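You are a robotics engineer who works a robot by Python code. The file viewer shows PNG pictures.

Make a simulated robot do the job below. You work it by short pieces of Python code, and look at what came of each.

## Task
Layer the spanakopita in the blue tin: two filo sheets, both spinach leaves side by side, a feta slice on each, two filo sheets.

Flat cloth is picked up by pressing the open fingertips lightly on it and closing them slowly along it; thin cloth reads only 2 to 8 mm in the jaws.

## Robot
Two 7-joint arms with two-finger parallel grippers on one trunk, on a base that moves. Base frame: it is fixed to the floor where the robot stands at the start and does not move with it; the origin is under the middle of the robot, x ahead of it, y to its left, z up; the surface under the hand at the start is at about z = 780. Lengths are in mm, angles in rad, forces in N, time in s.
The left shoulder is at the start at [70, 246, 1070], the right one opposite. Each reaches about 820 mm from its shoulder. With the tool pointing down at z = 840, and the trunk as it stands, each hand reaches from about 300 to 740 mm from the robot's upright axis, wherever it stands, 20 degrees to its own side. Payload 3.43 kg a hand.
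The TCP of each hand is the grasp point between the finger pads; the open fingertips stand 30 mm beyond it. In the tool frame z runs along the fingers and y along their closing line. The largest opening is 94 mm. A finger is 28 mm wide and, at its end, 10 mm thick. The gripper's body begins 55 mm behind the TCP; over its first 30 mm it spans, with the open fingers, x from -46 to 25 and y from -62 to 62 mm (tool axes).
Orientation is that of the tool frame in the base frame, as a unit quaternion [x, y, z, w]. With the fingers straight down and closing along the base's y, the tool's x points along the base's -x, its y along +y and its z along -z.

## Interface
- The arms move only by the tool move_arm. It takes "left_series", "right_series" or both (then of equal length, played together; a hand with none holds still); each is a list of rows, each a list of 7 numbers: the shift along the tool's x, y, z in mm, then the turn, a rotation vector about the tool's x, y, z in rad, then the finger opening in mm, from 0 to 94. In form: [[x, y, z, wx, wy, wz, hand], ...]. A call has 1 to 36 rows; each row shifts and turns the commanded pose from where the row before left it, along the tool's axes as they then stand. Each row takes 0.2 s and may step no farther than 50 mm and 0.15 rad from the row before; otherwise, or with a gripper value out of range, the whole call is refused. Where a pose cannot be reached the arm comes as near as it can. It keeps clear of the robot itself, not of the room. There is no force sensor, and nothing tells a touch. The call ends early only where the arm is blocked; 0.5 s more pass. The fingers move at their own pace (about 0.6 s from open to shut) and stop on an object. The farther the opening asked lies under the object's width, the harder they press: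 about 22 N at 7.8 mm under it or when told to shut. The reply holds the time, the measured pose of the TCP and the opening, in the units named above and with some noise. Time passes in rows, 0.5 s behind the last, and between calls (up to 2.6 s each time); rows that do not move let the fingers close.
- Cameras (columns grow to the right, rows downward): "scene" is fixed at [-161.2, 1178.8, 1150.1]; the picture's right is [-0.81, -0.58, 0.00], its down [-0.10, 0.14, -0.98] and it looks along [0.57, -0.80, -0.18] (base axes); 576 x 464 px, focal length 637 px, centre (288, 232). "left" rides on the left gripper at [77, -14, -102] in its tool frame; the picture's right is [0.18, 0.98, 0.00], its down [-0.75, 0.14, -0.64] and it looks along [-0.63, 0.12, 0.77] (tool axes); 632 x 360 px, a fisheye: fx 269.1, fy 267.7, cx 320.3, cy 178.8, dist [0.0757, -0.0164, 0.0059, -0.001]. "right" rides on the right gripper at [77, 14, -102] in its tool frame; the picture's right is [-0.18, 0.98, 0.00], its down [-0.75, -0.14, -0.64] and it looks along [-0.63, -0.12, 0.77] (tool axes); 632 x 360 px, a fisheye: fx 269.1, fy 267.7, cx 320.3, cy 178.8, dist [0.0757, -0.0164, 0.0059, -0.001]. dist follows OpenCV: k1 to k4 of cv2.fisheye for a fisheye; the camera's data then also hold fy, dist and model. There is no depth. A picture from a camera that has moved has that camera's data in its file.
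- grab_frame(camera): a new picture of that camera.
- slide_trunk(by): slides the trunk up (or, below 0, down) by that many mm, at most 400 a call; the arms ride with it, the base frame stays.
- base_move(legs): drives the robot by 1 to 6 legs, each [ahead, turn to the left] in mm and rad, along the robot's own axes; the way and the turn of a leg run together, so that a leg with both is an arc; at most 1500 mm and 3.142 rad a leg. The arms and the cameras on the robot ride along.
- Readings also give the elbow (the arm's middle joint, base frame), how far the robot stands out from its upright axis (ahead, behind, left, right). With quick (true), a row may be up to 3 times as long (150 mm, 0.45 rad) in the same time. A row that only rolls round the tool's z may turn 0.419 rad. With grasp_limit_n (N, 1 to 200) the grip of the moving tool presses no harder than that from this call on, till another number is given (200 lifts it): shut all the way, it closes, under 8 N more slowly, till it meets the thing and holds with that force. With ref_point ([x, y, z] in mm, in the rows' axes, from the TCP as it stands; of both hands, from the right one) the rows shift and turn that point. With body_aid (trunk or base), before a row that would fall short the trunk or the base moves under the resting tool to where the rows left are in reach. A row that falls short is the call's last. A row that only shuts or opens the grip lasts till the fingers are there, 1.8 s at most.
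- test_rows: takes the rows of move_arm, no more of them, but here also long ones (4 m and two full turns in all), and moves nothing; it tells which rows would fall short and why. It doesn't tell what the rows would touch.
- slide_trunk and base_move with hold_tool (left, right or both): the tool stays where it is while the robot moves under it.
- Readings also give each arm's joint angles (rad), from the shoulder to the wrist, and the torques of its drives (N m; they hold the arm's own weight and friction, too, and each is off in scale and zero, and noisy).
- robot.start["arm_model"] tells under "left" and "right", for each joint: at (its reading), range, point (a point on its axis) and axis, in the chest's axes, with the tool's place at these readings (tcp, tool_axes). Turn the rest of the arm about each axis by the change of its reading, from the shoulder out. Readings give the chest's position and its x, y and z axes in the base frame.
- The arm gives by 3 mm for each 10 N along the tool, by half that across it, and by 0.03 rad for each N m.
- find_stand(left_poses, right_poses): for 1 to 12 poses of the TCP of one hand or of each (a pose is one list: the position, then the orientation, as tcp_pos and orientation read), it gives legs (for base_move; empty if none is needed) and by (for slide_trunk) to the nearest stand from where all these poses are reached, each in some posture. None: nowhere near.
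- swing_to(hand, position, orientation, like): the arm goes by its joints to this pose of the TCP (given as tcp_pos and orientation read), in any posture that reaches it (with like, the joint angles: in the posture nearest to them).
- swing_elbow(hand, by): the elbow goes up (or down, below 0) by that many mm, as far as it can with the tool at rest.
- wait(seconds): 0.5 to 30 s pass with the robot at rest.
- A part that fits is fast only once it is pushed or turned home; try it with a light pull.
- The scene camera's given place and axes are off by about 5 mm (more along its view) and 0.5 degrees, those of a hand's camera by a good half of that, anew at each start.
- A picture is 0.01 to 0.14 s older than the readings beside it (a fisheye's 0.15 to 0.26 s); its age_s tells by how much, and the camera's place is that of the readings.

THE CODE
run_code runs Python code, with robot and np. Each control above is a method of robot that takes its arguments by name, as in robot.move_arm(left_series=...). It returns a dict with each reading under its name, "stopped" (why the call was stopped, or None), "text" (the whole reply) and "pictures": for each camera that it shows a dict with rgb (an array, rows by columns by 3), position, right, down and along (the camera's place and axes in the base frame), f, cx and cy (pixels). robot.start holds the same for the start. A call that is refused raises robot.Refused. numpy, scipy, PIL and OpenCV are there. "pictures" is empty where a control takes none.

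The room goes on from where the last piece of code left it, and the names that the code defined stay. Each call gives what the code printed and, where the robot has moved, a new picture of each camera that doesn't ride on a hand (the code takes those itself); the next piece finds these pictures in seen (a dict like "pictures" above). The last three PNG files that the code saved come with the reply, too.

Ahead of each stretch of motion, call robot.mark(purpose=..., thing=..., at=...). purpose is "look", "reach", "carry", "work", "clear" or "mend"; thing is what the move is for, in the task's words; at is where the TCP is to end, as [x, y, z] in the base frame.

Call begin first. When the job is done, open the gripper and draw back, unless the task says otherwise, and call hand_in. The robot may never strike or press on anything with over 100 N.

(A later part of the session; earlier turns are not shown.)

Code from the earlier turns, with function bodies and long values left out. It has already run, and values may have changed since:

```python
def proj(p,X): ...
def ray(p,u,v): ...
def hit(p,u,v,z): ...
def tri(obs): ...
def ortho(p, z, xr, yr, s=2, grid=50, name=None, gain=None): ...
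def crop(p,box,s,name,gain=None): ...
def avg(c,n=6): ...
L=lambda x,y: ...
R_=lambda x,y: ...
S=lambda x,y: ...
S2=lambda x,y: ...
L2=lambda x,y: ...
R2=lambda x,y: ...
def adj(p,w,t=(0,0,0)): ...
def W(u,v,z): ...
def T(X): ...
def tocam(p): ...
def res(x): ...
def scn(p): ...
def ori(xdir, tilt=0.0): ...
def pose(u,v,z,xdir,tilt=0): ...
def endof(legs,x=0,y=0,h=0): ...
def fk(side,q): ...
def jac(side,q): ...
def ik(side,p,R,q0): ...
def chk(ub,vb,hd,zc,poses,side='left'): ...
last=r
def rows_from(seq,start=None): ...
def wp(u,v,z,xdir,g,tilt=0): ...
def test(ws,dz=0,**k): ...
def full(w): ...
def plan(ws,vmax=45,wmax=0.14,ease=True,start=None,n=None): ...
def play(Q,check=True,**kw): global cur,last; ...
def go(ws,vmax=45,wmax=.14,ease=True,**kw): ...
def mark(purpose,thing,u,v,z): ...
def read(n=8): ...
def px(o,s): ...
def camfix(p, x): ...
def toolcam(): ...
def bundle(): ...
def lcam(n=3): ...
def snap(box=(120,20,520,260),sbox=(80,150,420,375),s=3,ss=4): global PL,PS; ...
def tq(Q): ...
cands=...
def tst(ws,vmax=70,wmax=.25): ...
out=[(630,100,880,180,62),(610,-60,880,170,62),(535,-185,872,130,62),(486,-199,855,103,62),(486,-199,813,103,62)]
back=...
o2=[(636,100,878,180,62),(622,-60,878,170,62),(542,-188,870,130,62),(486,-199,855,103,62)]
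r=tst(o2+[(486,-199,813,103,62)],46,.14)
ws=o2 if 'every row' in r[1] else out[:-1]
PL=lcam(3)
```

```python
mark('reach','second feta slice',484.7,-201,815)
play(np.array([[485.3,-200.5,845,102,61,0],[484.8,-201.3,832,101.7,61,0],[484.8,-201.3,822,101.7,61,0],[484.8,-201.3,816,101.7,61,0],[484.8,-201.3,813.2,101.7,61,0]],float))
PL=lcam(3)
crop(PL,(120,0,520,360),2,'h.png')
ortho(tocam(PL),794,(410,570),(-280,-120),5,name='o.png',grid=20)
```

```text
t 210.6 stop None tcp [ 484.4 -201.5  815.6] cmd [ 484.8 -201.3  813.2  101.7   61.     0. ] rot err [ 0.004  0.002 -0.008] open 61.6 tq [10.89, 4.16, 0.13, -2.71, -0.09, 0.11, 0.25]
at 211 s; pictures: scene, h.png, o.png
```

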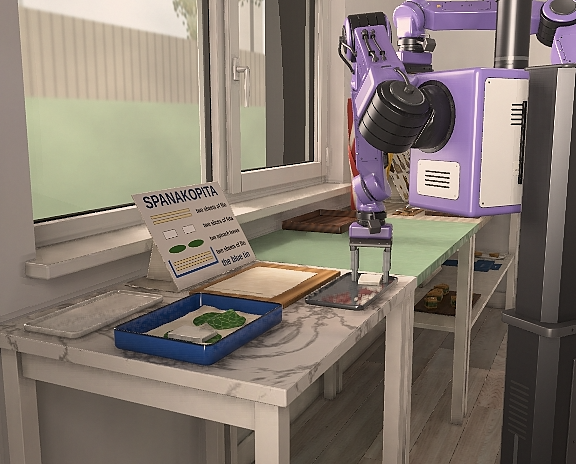

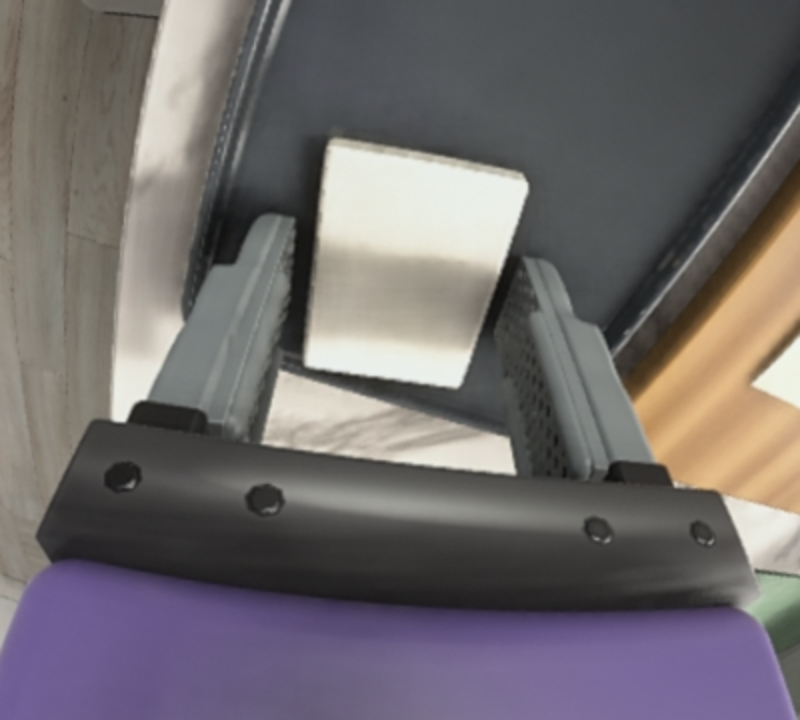

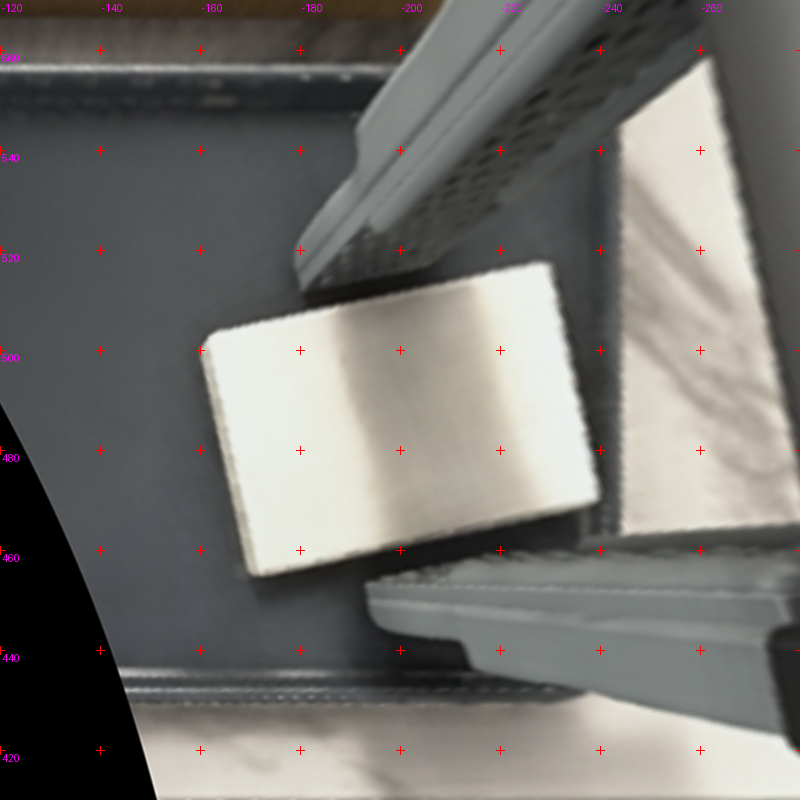

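```python
P=[484.8,-201.3]
play(np.array([P+[814.2,101.7,54,0],P+[814.2,101.7,0,0],P+[814.2,101.7,0,0],P+[814.2,101.7,0,0]],float),grasp_limit_n=12)
mark('carry','second feta slice to the right spinach leaf',639,220,819)
play(np.array([P+[817,101.7,0,0],P+[822,101.7,0,0],P+[830,101.7,0,0],[485.5,-201,843,102,0,0]],float))
PL=lcam(3)
crop(PL,(120,0,520,360),2,'h.png')
```

```text
t 211.8 stop None tcp [ 487.  -201.1  815.6] cmd [ 484.8 -201.3  814.2  101.7    0.     0. ] rot err [0.    0.    0.001] open 49.4 tq [10.99, 4.26, 0.16, -2.58, -0.1, -0.04, 0.17]
t 213.2 stop None tcp [ 484.9 -200.6  846.8] cmd [ 485.5 -201.   843.   102.     0.     0. ] rot err [ 0.005  0.004 -0.001] open 49.4 tq [11.58, 4.47, 0.52, -2.86, -0.03, -0.11, 0.23]
at 213 s; pictures: scene, h.png
```

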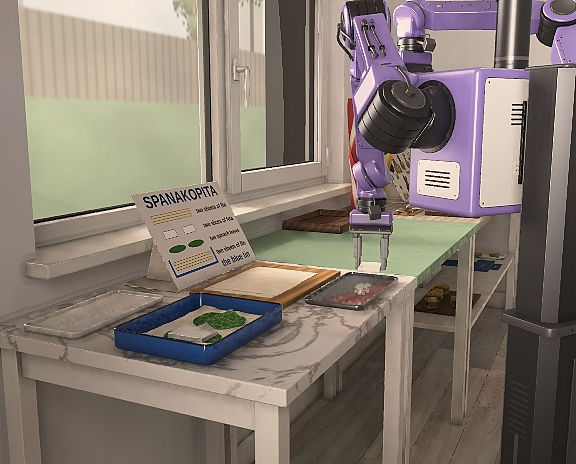

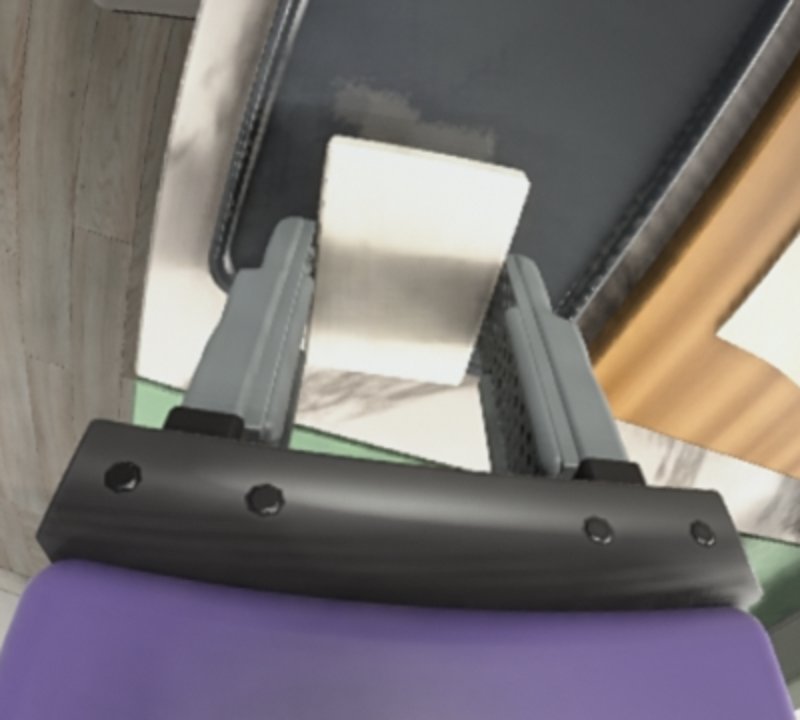

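```python
ws=[(505,-197,862,112,0),(548,-180,868,132,0),(622,-55,868,170,0),(638,120,868,180,0),(639,212,862,180,0),(639,219,848,180,0)]
r=tst(ws,32,.11); print(r)
if 'every row' in r[1]:
    go(ws,vmax=32,wmax=.11)
PL=lcam(3); PS=scn(avg('scene',3))
crop(PL,(120,0,520,360),2,'h.png')
crop(PS,(100,230,300,385),5,'s.png')
ortho(tocam(PL),790,(540,760),(130,420),3,name='o.png')
```

```text
(20, 'every row is in reach')
t 218.0 stop None tcp [636.4 222.6 848.1] cmd [639. 219. 848. 180.   0.   0.] rot err [-0.002  0.002 -0.004] open 49.4 tq [4.9, -9.23, 0.11, -2.47, -0.19, 0.1, 0.17]
at 218 s; pictures: scene, h.png, s.png, o.png
```

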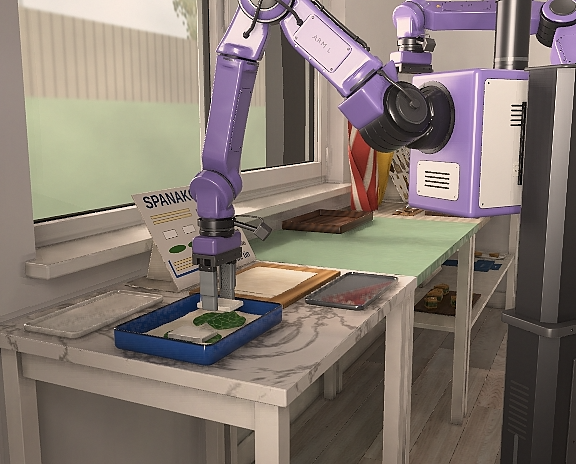

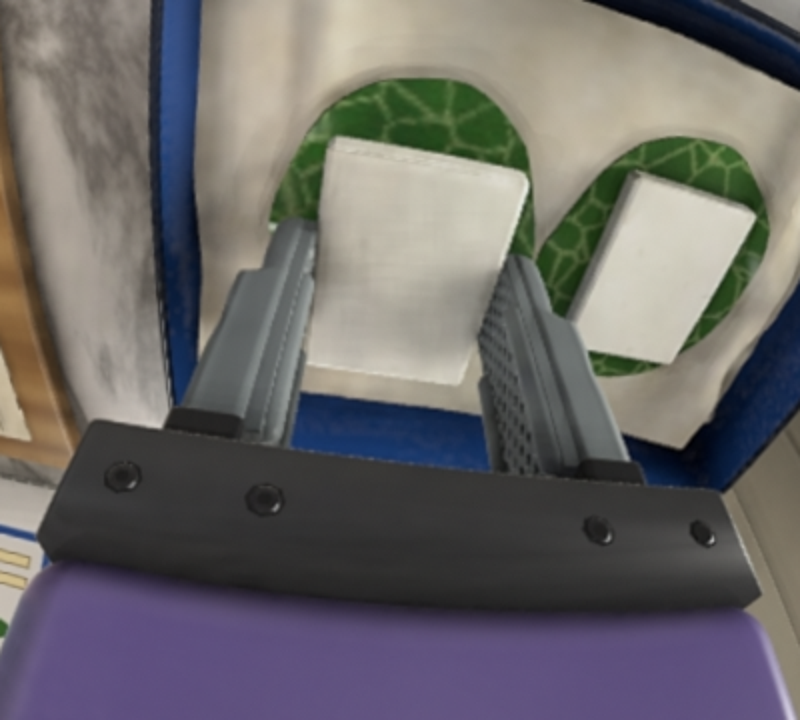

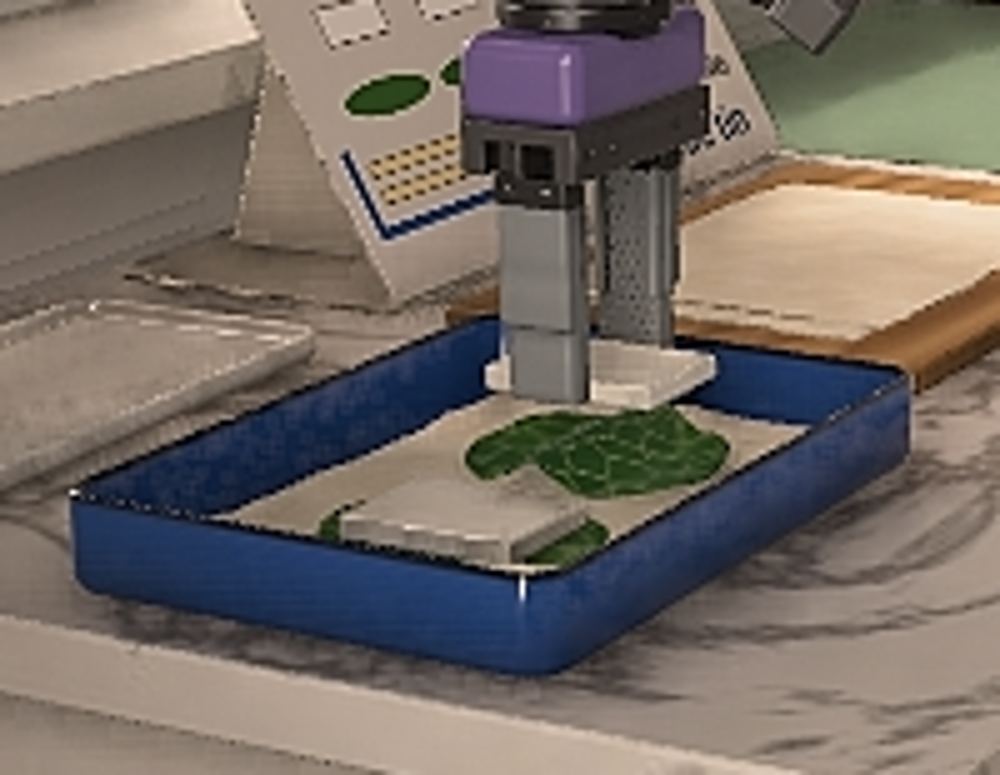

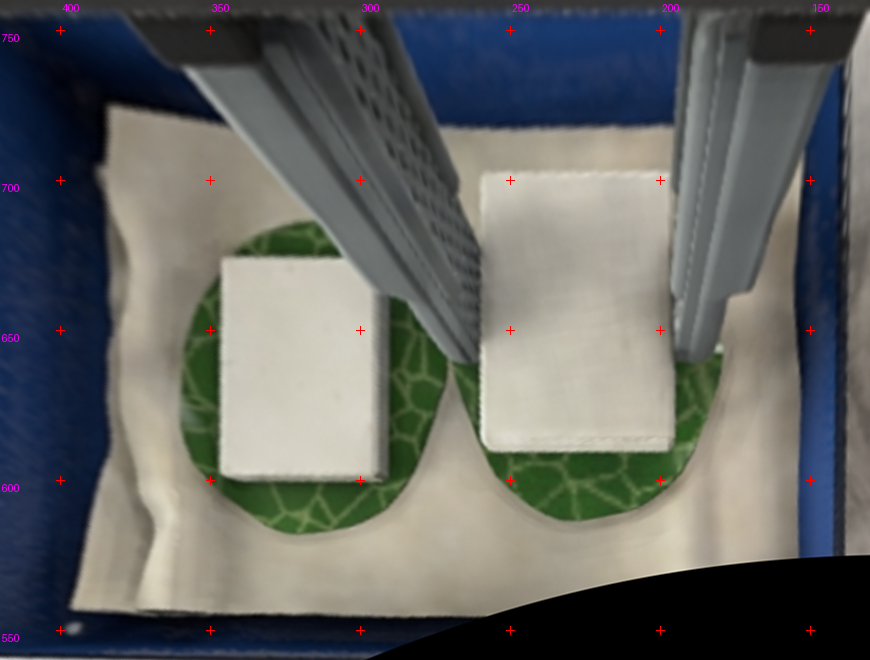

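```python
P=[640,220.5]
play(np.array([[639.7,220,841,180,0,0],P+[832,180,0,0],P+[825,180,0,0],P+[821,180,0,0],P+[818.8,180,0,0]],float))
PL=lcam(3)
crop(PL,(120,0,520,360),2,'h0.png')
mark('clear','second feta slice',640,212,868)
play(np.array([P+[819.8,180,52,0],P+[821,180,57,0],P+[823,180,60,0],P+[831,180,62,0],[640,220,848,180,62,0],[641,212,868,182,66,0]],float))
PL=lcam(3); PS=scn(avg('scene',3))
crop(PS,(100,230,300,385),5,'s.png')
ortho(tocam(PL),795,(540,760),(130,420),3,name='o.png')
```

```text
t 219.4 stop None tcp [638.8 222.8 819.7] cmd [640.  220.5 818.8 180.    0.    0. ] rot err [-0.002 -0.    -0.004] open 49.4 tq [6.21, -8.6, -0.07, -1.93, -0.08, -0.01, 0.2]
t 221.1 stop None tcp [638.1 213.3 869. ] cmd [641. 212. 868. 182.  66.   0.] rot err [-0.002 -0.002 -0.005] open 65.3 tq [5.73, -9.61, 0.03, -2.27, -0.03, -0.05, 0.19]
at 221 s; pictures: scene, h0.png, s.png, o.png
```

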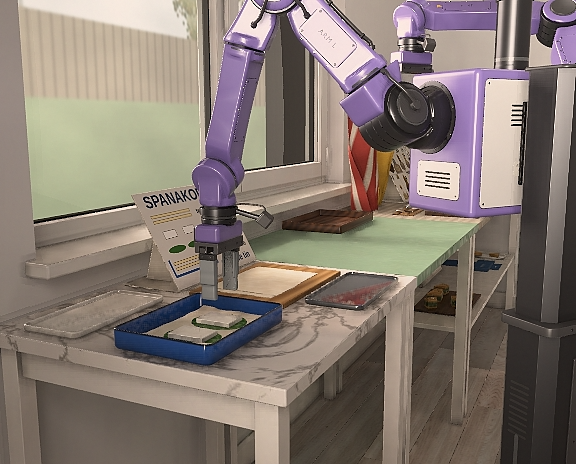

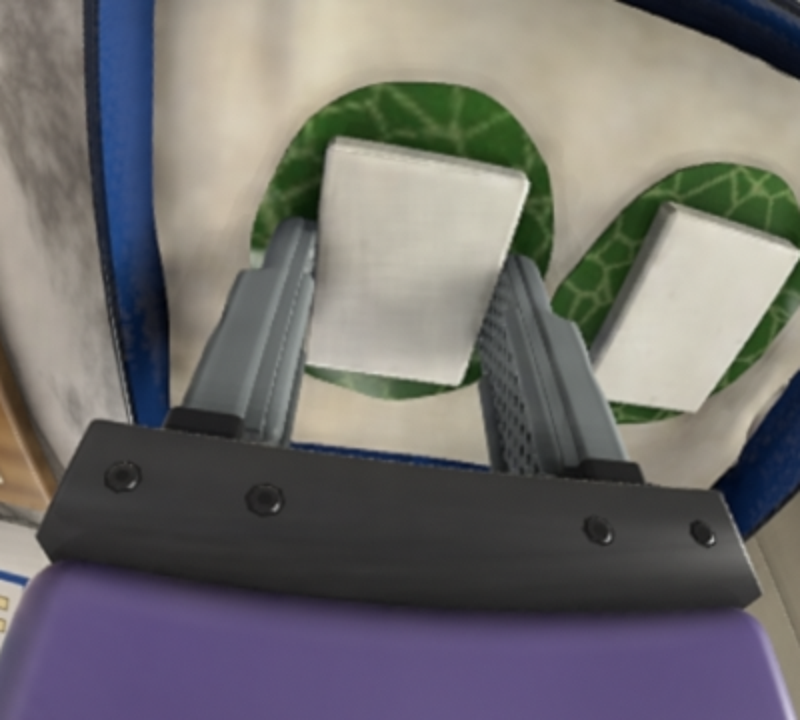

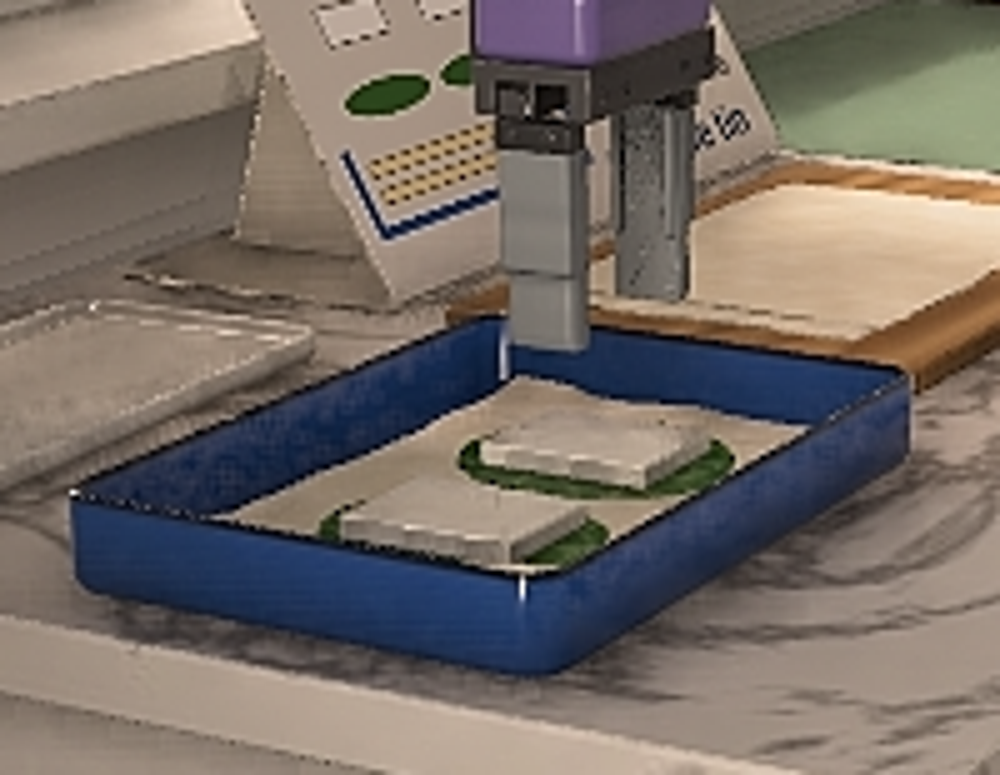

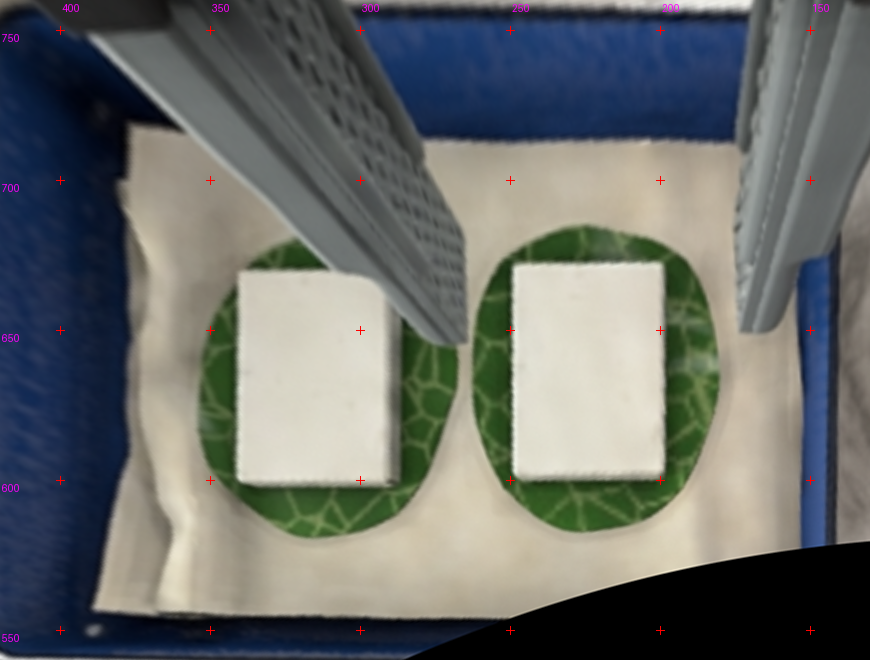

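```python
ws=[(660,80,878,212,80),(685,-110,875,256,94),(693,-190,855,270,94)]
r=tst(ws+[(693,-190,822,270,94)],46,.14); print(r)
if 'every row' in r[1]:
    mark('reach','third filo sheet',693,-190,824)
    go(ws,vmax=46,wmax=.14,grasp_limit_n=200)
PL=lcam(3); PS=scn(avg('scene',3))
crop(PL,(120,0,520,360),2,'h.png')
ortho(tocam(PL),795,(590,810),(-260,-60),4,name='o.png',grid=20)
```

```text
(12, 'every row is in reach')
t 224.4 stop None tcp [ 692.2 -185.9  856.5] cmd [ 693. -190.  855.  270.   94.    0.] rot err [ 0.002 -0.001 -0.001] open 93.4 tq [15.88, 1.81, -2.47, -4.34, -0.16, 0.11, 0.22]
at 224 s; pictures: scene, h.png, o.png
```

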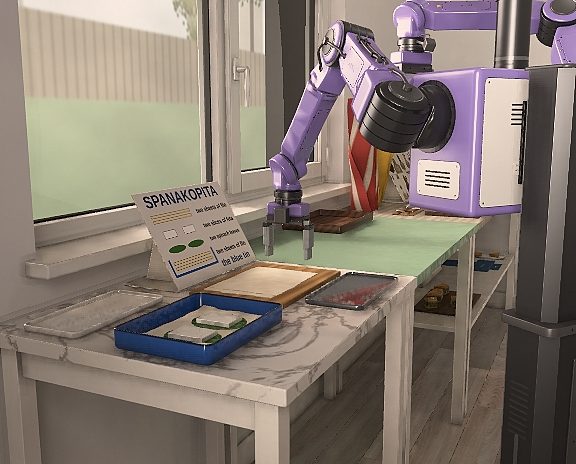

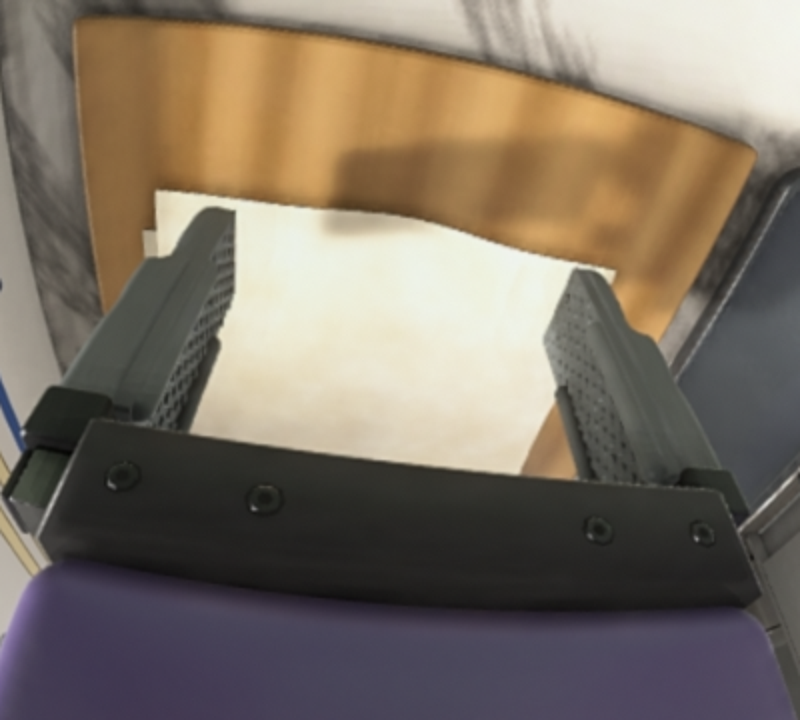

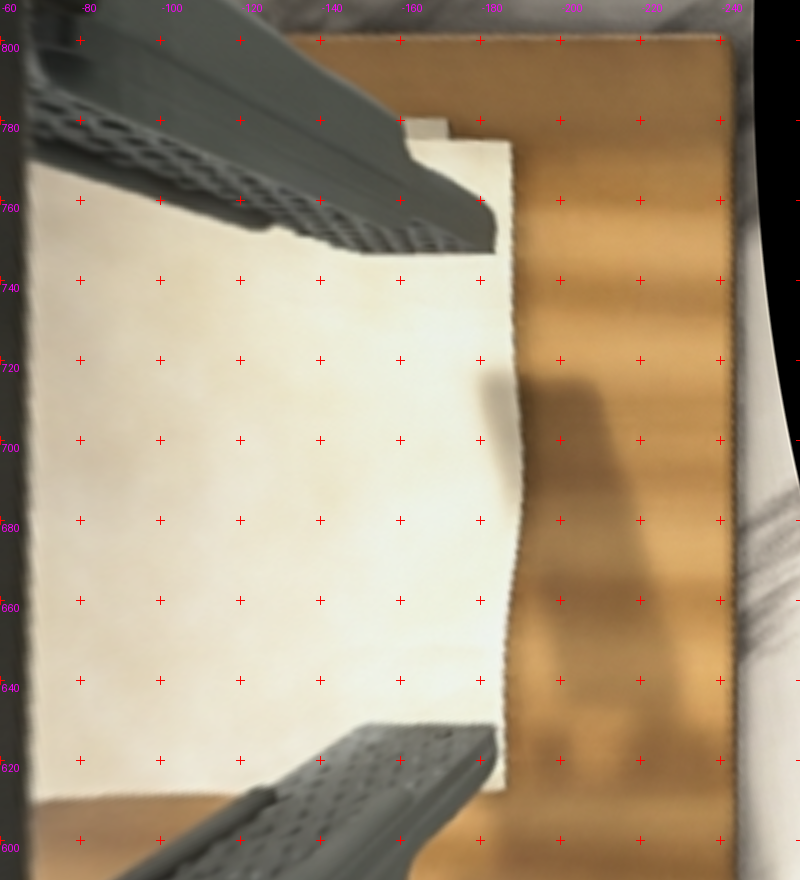

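```python
print(T(PL['position']), np.array([693,-190-77,855+102]))
play(np.array([[693.5,-190.3,845,270,94],[693.8,-190.5,834,270,94],[693.8,-190.5,827,270,94]],float) if False else np.array([[693.5,-190.3,845,270,94,0],[693.8,-190.5,834,270,94,0],[693.8,-190.5,827,270,94,0]],float))
PL=lcam(4)
print(T(PL['position']))
crop(PL,(120,0,520,360),2,'h.png')
ortho(tocam(PL),795,(590,810),(-260,-60),4,name='o.png',grid=20)
```

```text
[ 706.16102018 -264.07444854  956.45637224] [ 693 -267  957]
t 225.5 stop None tcp [ 693.9 -189.2  829. ] cmd [ 693.8 -190.5  827.   270.    94.     0. ] rot err [ 0.001  0.002 -0.001] open 93.4 tq [15.52, 0.92, -2.7, -4.71, -0.09, 0.18, 0.21]
[ 707.71514711 -267.57141315  931.15629746]
at 226 s; pictures: scene, h.png, o.png
```

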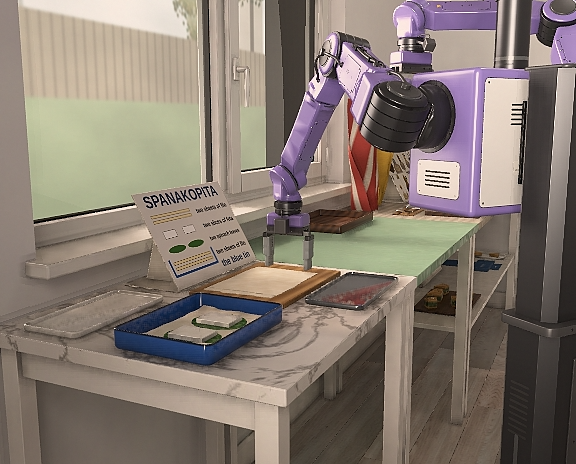

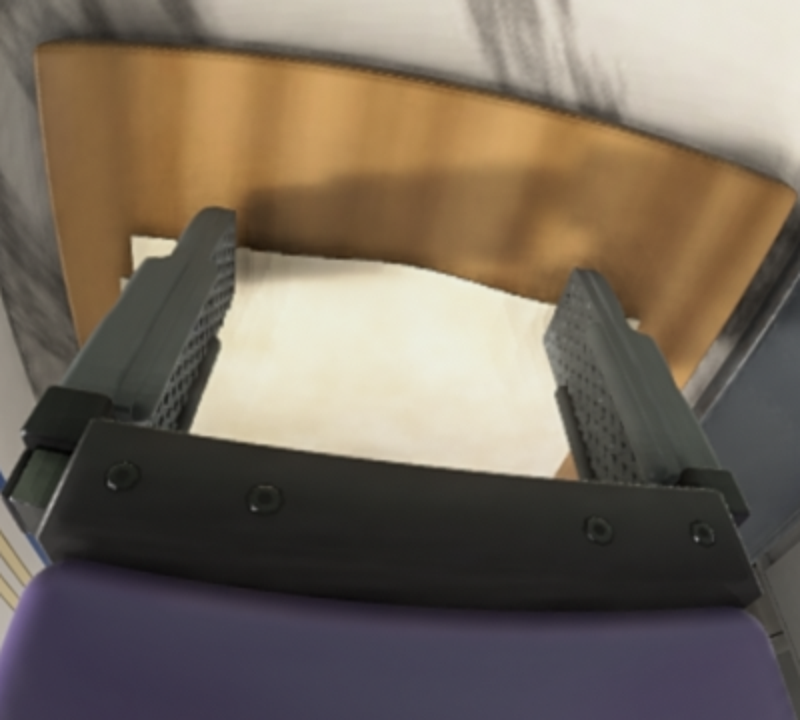

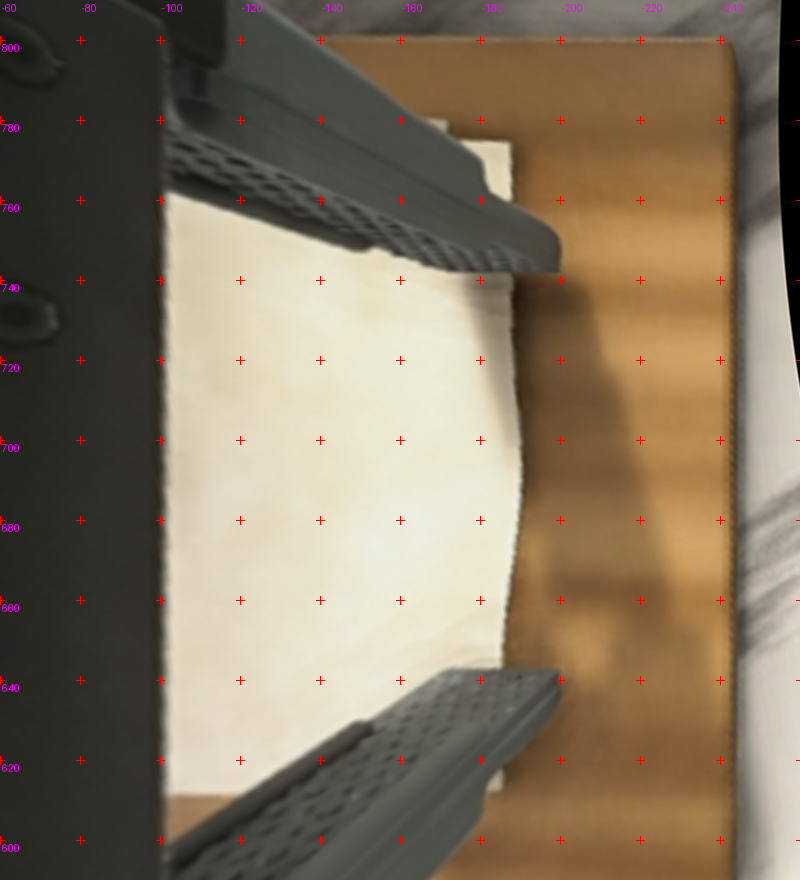

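```python
P=[693.8,-190.3]
Q=[P+[824,270,94,0],P+[822.3,270,94,0]]+[P+[822.3,270,o,0] for o in np.linspace(94,0,14)[1:]]+[P+[822.3,270,0,0]]
play(np.array(Q,float))
PL=lcam(2); crop(PL,(120,0,520,360),2,'h0.png')
mark('carry','third filo sheet to the blue tin',639,326,841)
go([(693.8,-183,860,270,0)],vmax=14)
PL=lcam(2); PS=scn(avg('scene',3))
crop(PL,(120,0,520,360),2,'h.png')
crop(PS,(190,190,370,320),5,'s.png')
```

```text
t 231.3 stop None tcp [ 694.1 -190.3  824.4] cmd [ 693.8 -190.3  822.3  270.     0.     0. ] rot err [ 0.002 -0.001 -0.009] open 3.1 tq [15.87, 0.76, -2.69, -4.18, -0.08, 0.06, 0.2]
t 232.6 stop None tcp [ 694.1 -180.8  863. ] cmd [ 693.8 -183.   860.   270.     0.     0. ] rot err [ 0.002 -0.001 -0.006] open 3.1 tq [16.2, 1.6, -2.81, -5.06, -0.09, -0.02, 0.24]
at 233 s; pictures: scene, h0.png, h.png, s.png
```

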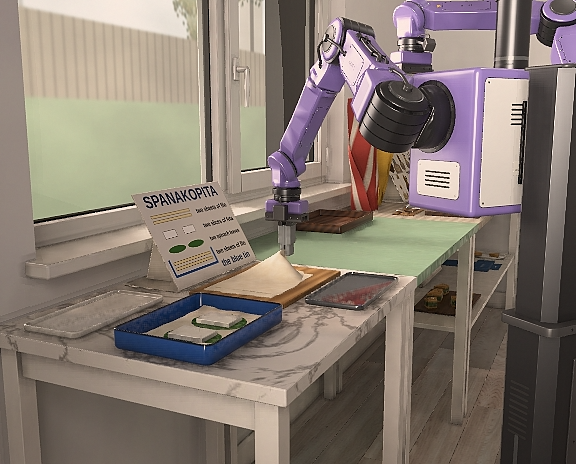

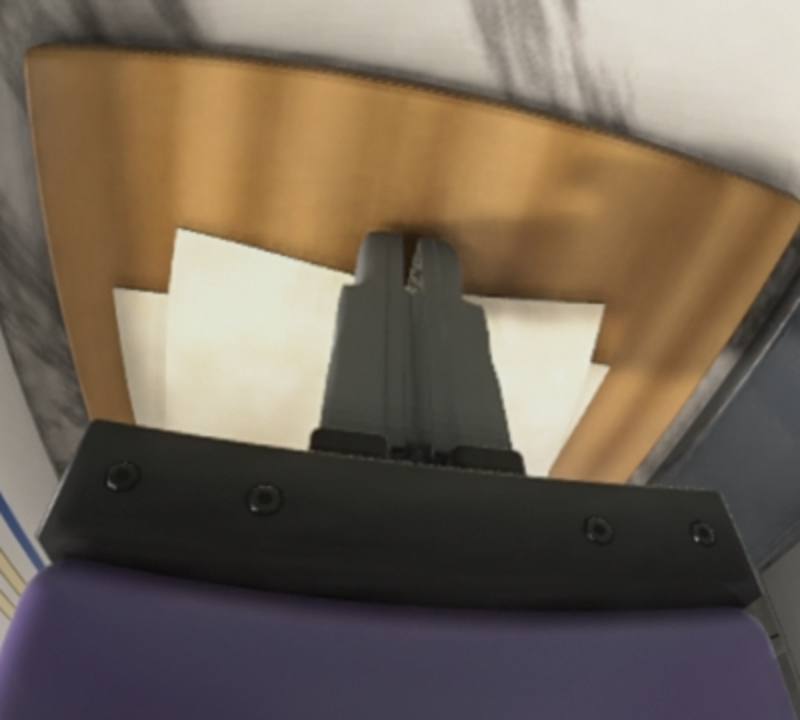

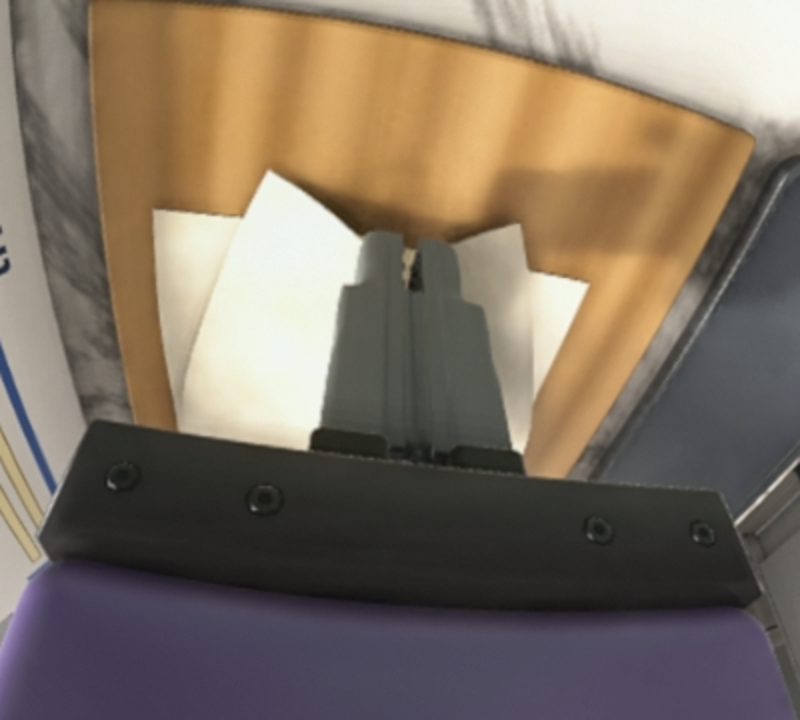

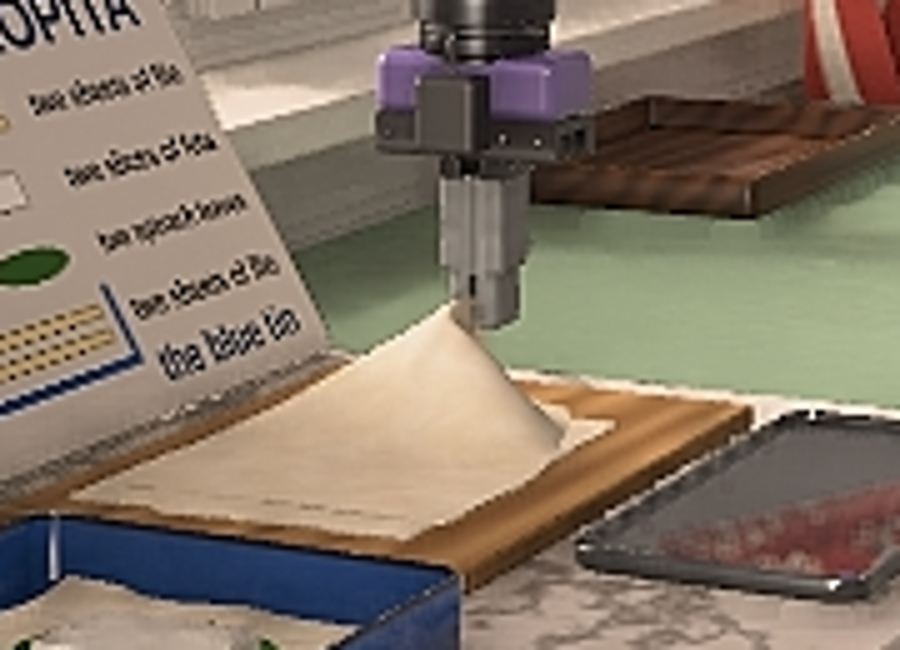

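```python
ws=[(688,-145,950,270,0,0),(678,-50,1025,269,0,5),(655,25,1037,268,0,12),(641,74,1035,267,0,17)]
r=tst(ws,24,.1); print(r)
if 'every row' in r[1]:
    go(ws,vmax=24,wmax=.1)
PL=lcam(2); PS=scn(avg('scene',3))
crop(PL,(120,0,520,360),2,'h.png')
crop(PS,(100,120,340,385),4,'s.png')
```

```text
(15, 'every row is in reach')
t 236.5 stop None tcp [ 640.2   75.8 1037.7] cmd [ 641.   74. 1035.  267.    0.   17.] rot err [ 0.003 -0.002 -0.005] open 3.1 tq [5.87, -3.8, -2.09, -5.91, 0.0, -0.13, 0.26]
at 237 s; pictures: scene, h.png, s.png
```

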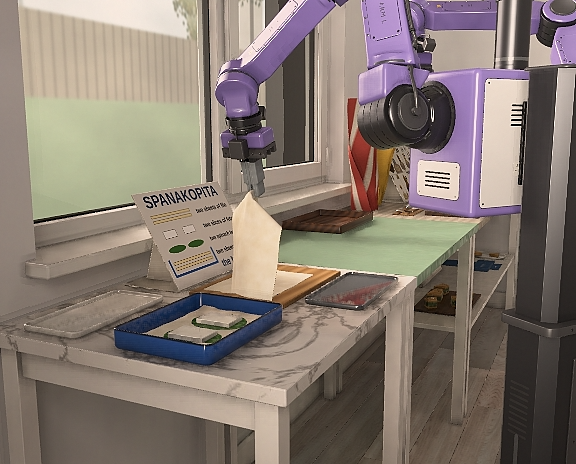

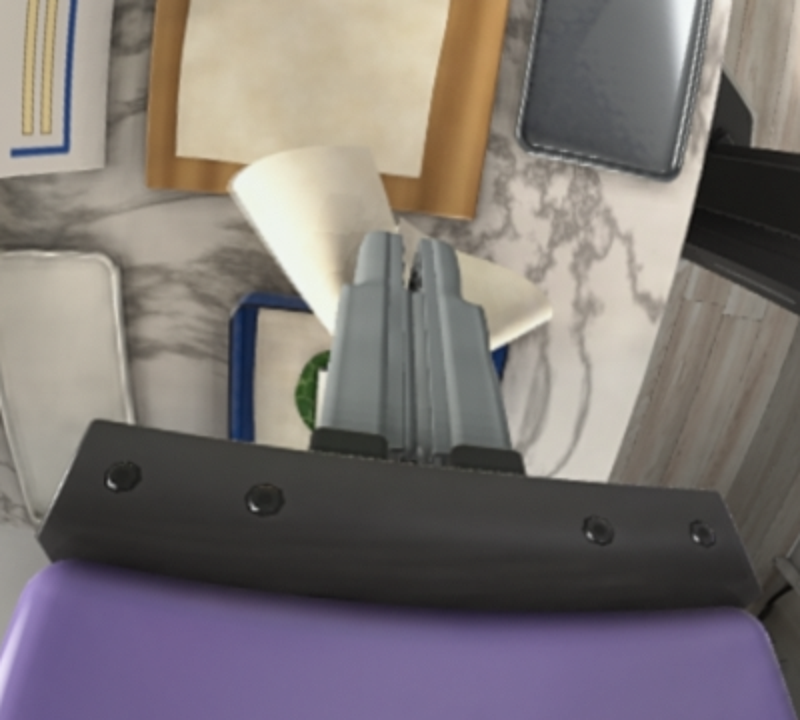

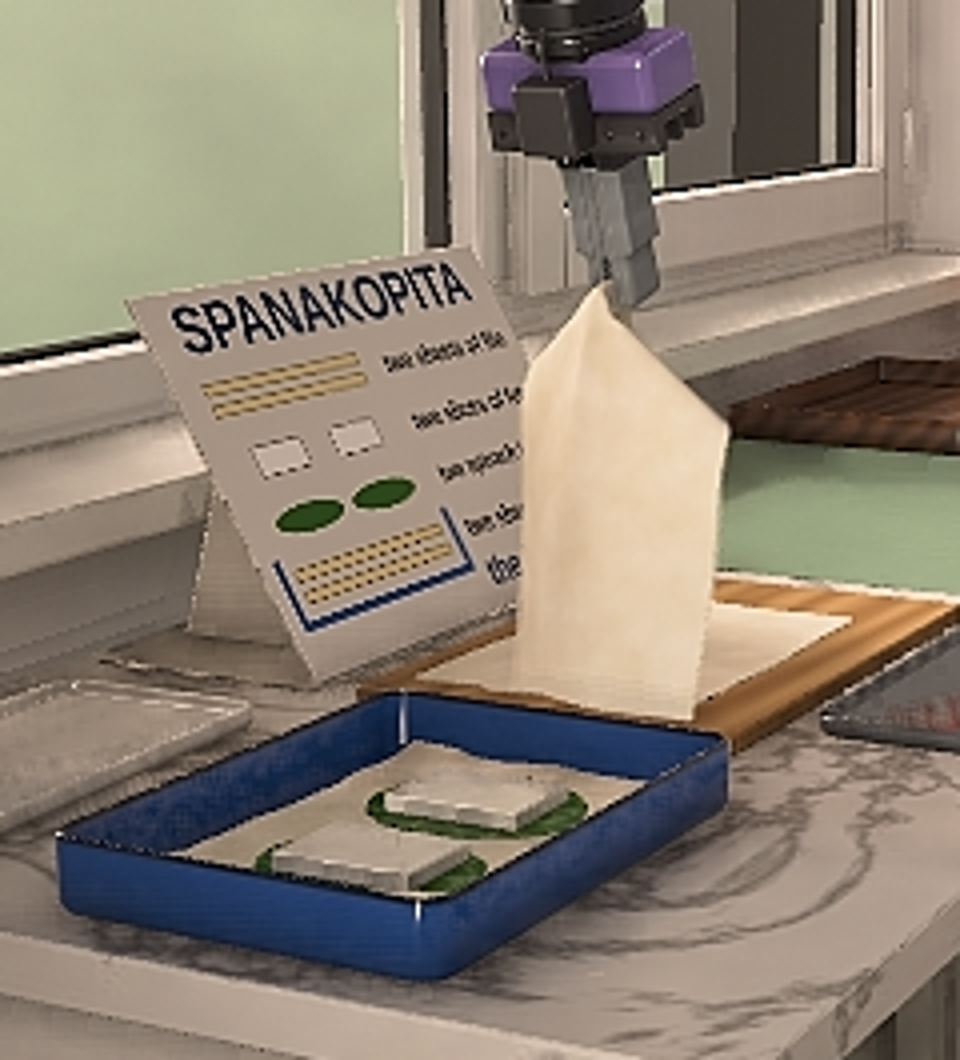

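```python
PS=scn(avg('scene',6))
crop(PS,(200,170,310,320),7,'s.png',(60,240))
```

```text
at 240 s; pictures: s.png
```

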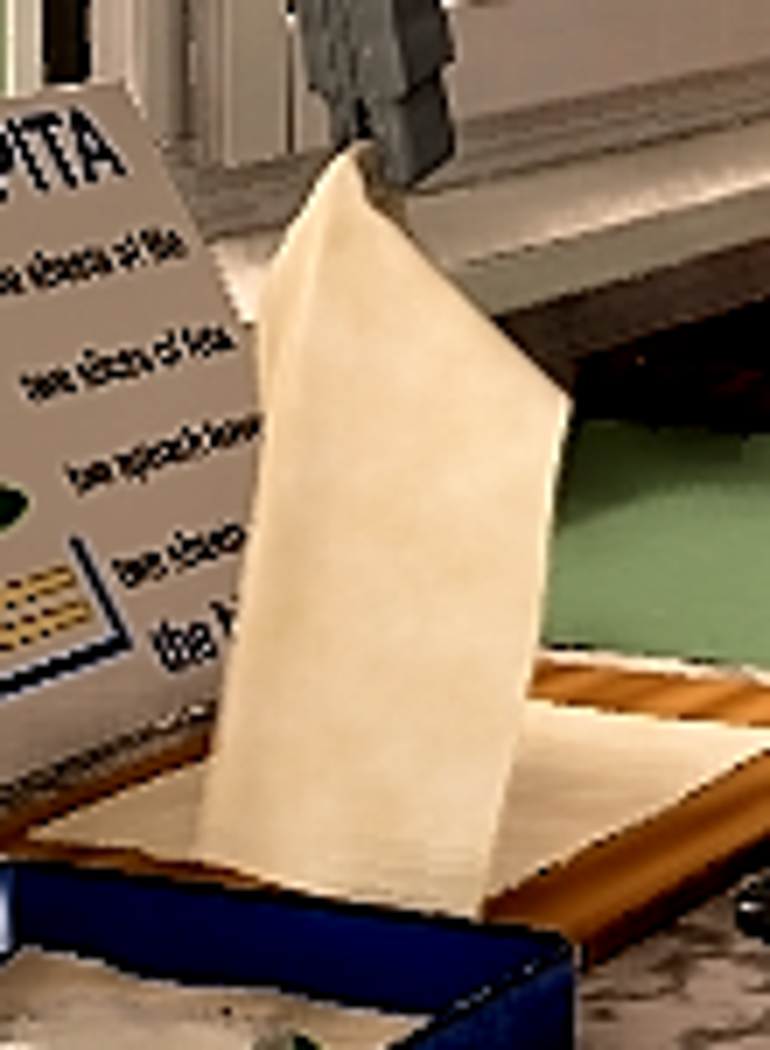

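```python
S=tocam(PS); f=px((200,170),7)
for nm,q in (('far',(195,858)),('near',(480,922)),('apex',(355,145))):
    print(nm,[hit(S,*f(*q),z).round(0).tolist() for z in ((810,815,820,825,830) if nm!='apex' else (1020,1022,1024,1026))])
for i in range(4):
    p=robot.grab_frame(camera='scene'); 
    print(type(p), p.keys() if isinstance(p,dict) else '')
    break
PS=scn(avg('scene',4))
crop(PS,(200,170,310,320),7,'s.png',(60,240))
```

```text
far [[686.0, 103.0, 810.0], [676.0, 119.0, 815.0], [667.0, 135.0, 820.0], [657.0, 151.0, 825.0], [647.0, 167.0, 830.0]]
near [[580.0, 128.0, 810.0], [572.0, 144.0, 815.0], [564.0, 159.0, 820.0], [556.0, 175.0, 825.0], [547.0, 190.0, 830.0]]
apex [[629.0, 104.0, 1020.0], [620.0, 120.0, 1022.0], [610.0, 137.0, 1024.0], [601.0, 153.0, 1026.0]]
<class 'dict'> dict_keys(['stopped', 'text', 'taken', 'pictures'])
at 243 s; pictures: s.png
```

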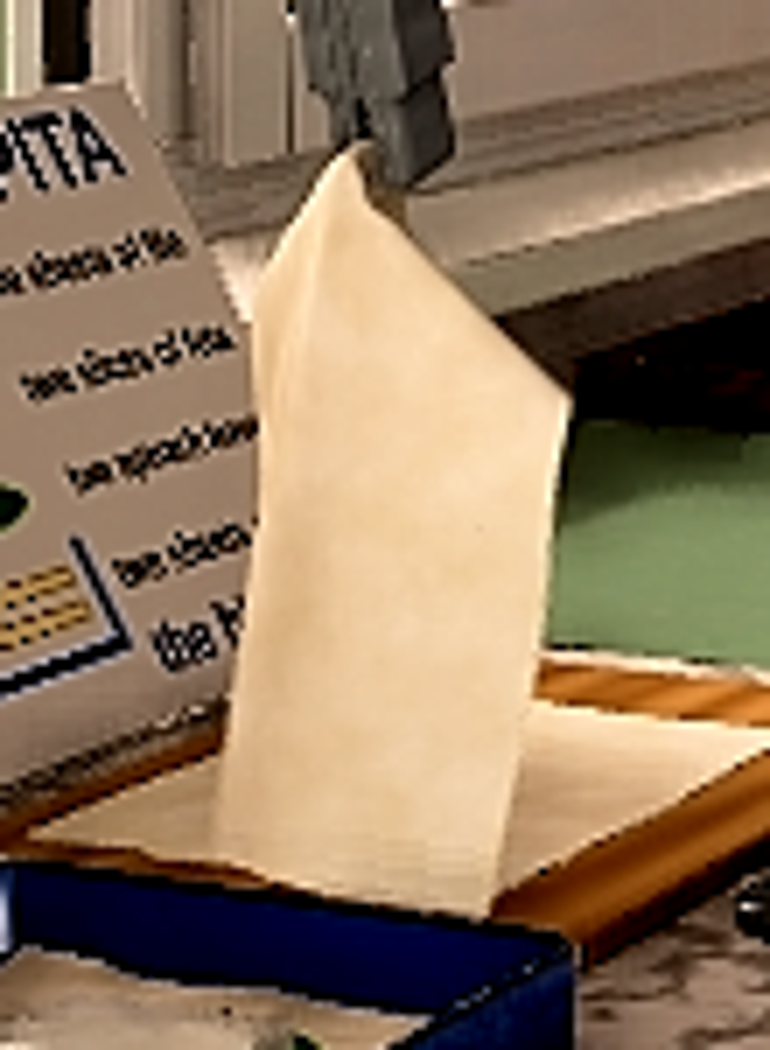

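```python
ws=[(641,74,1011,268,0,17),(640,110,1002,268,0,19),(640,150,988,269,0,22),(639,190,951,270,0,32),(639,238,899,270,0,50)]
r=tst(ws+[(639,283,866,270,0,57),(639,326,841,270,0,60)],18,.1); print(r)
if 'every row' in r[1]:
    go(ws,vmax=18,wmax=.1)
PL=lcam(2); PS=scn(avg('scene',3))
crop(PL,(0,0,632,360),2,'h.png')
crop(PS,(100,190,320,385),5,'s.png')
```

```text
(19, 'every row is in reach')
t 249.4 stop None tcp [637.5 241.  899.3] cmd [639. 238. 899. 270.   0.  50.] rot err [ 0.005 -0.003 -0.004] open 3.1 tq [3.32, -11.1, -2.08, -3.12, -0.07, -0.55, 0.24]
at 250 s; pictures: scene, h.png, s.png
```

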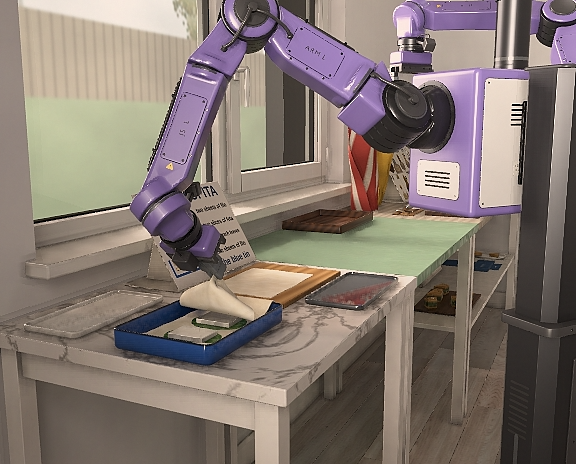

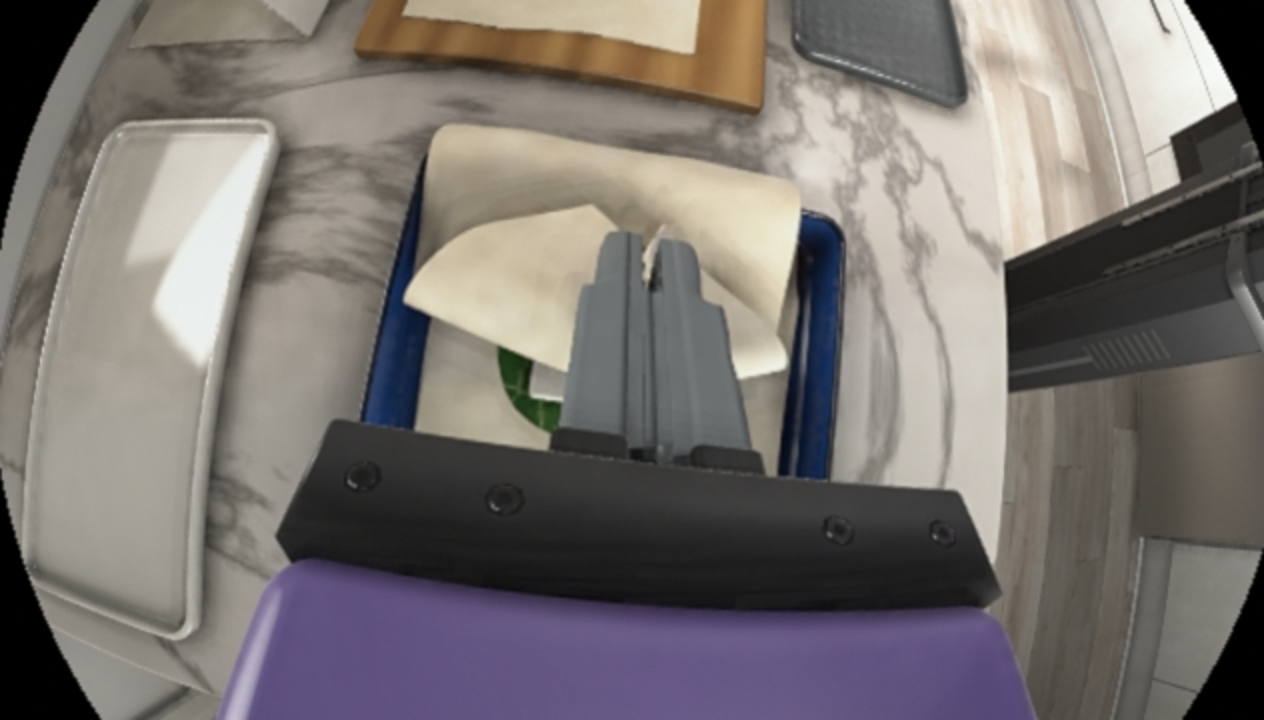

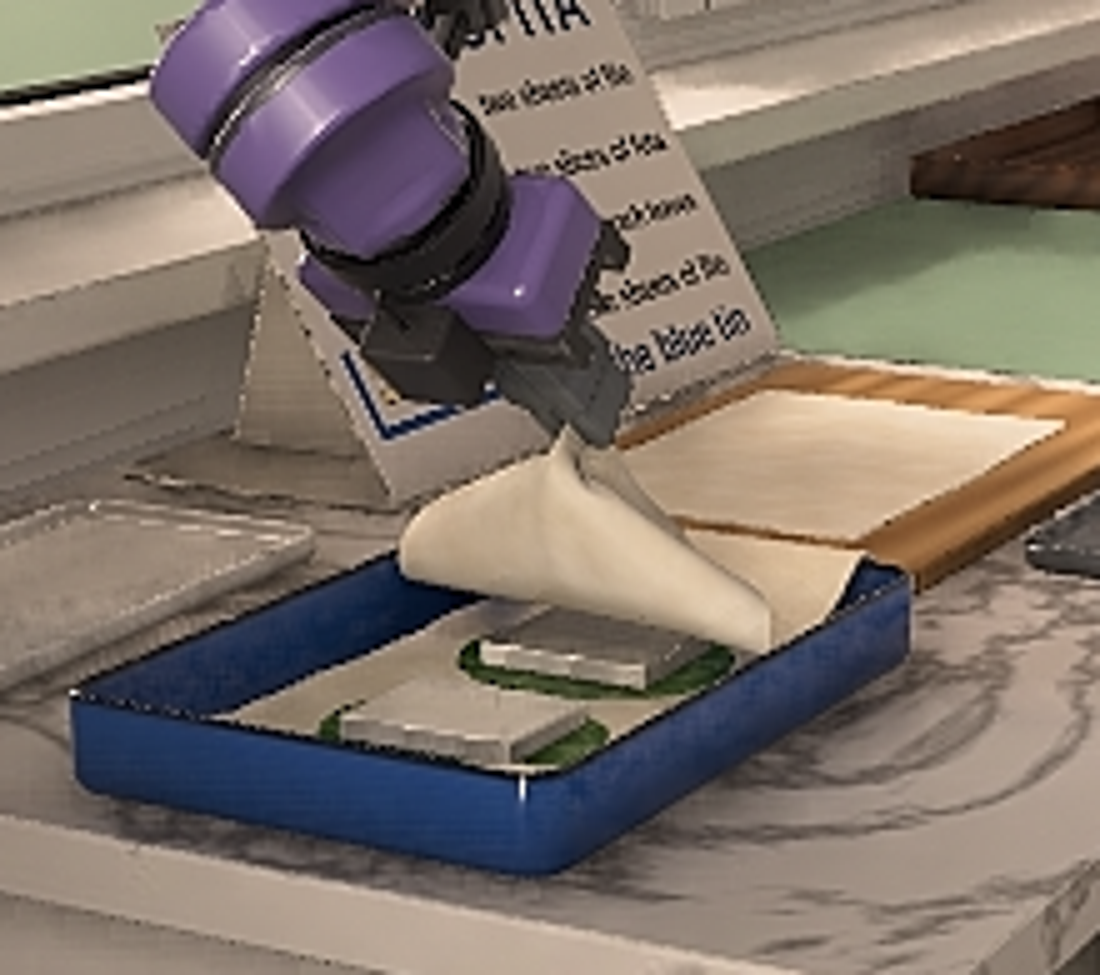

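```python
ortho(tocam(PL),816,(500,780),(80,330),3,name='o.png',grid=20)
```

```text
at 250 s; pictures: o.png
```

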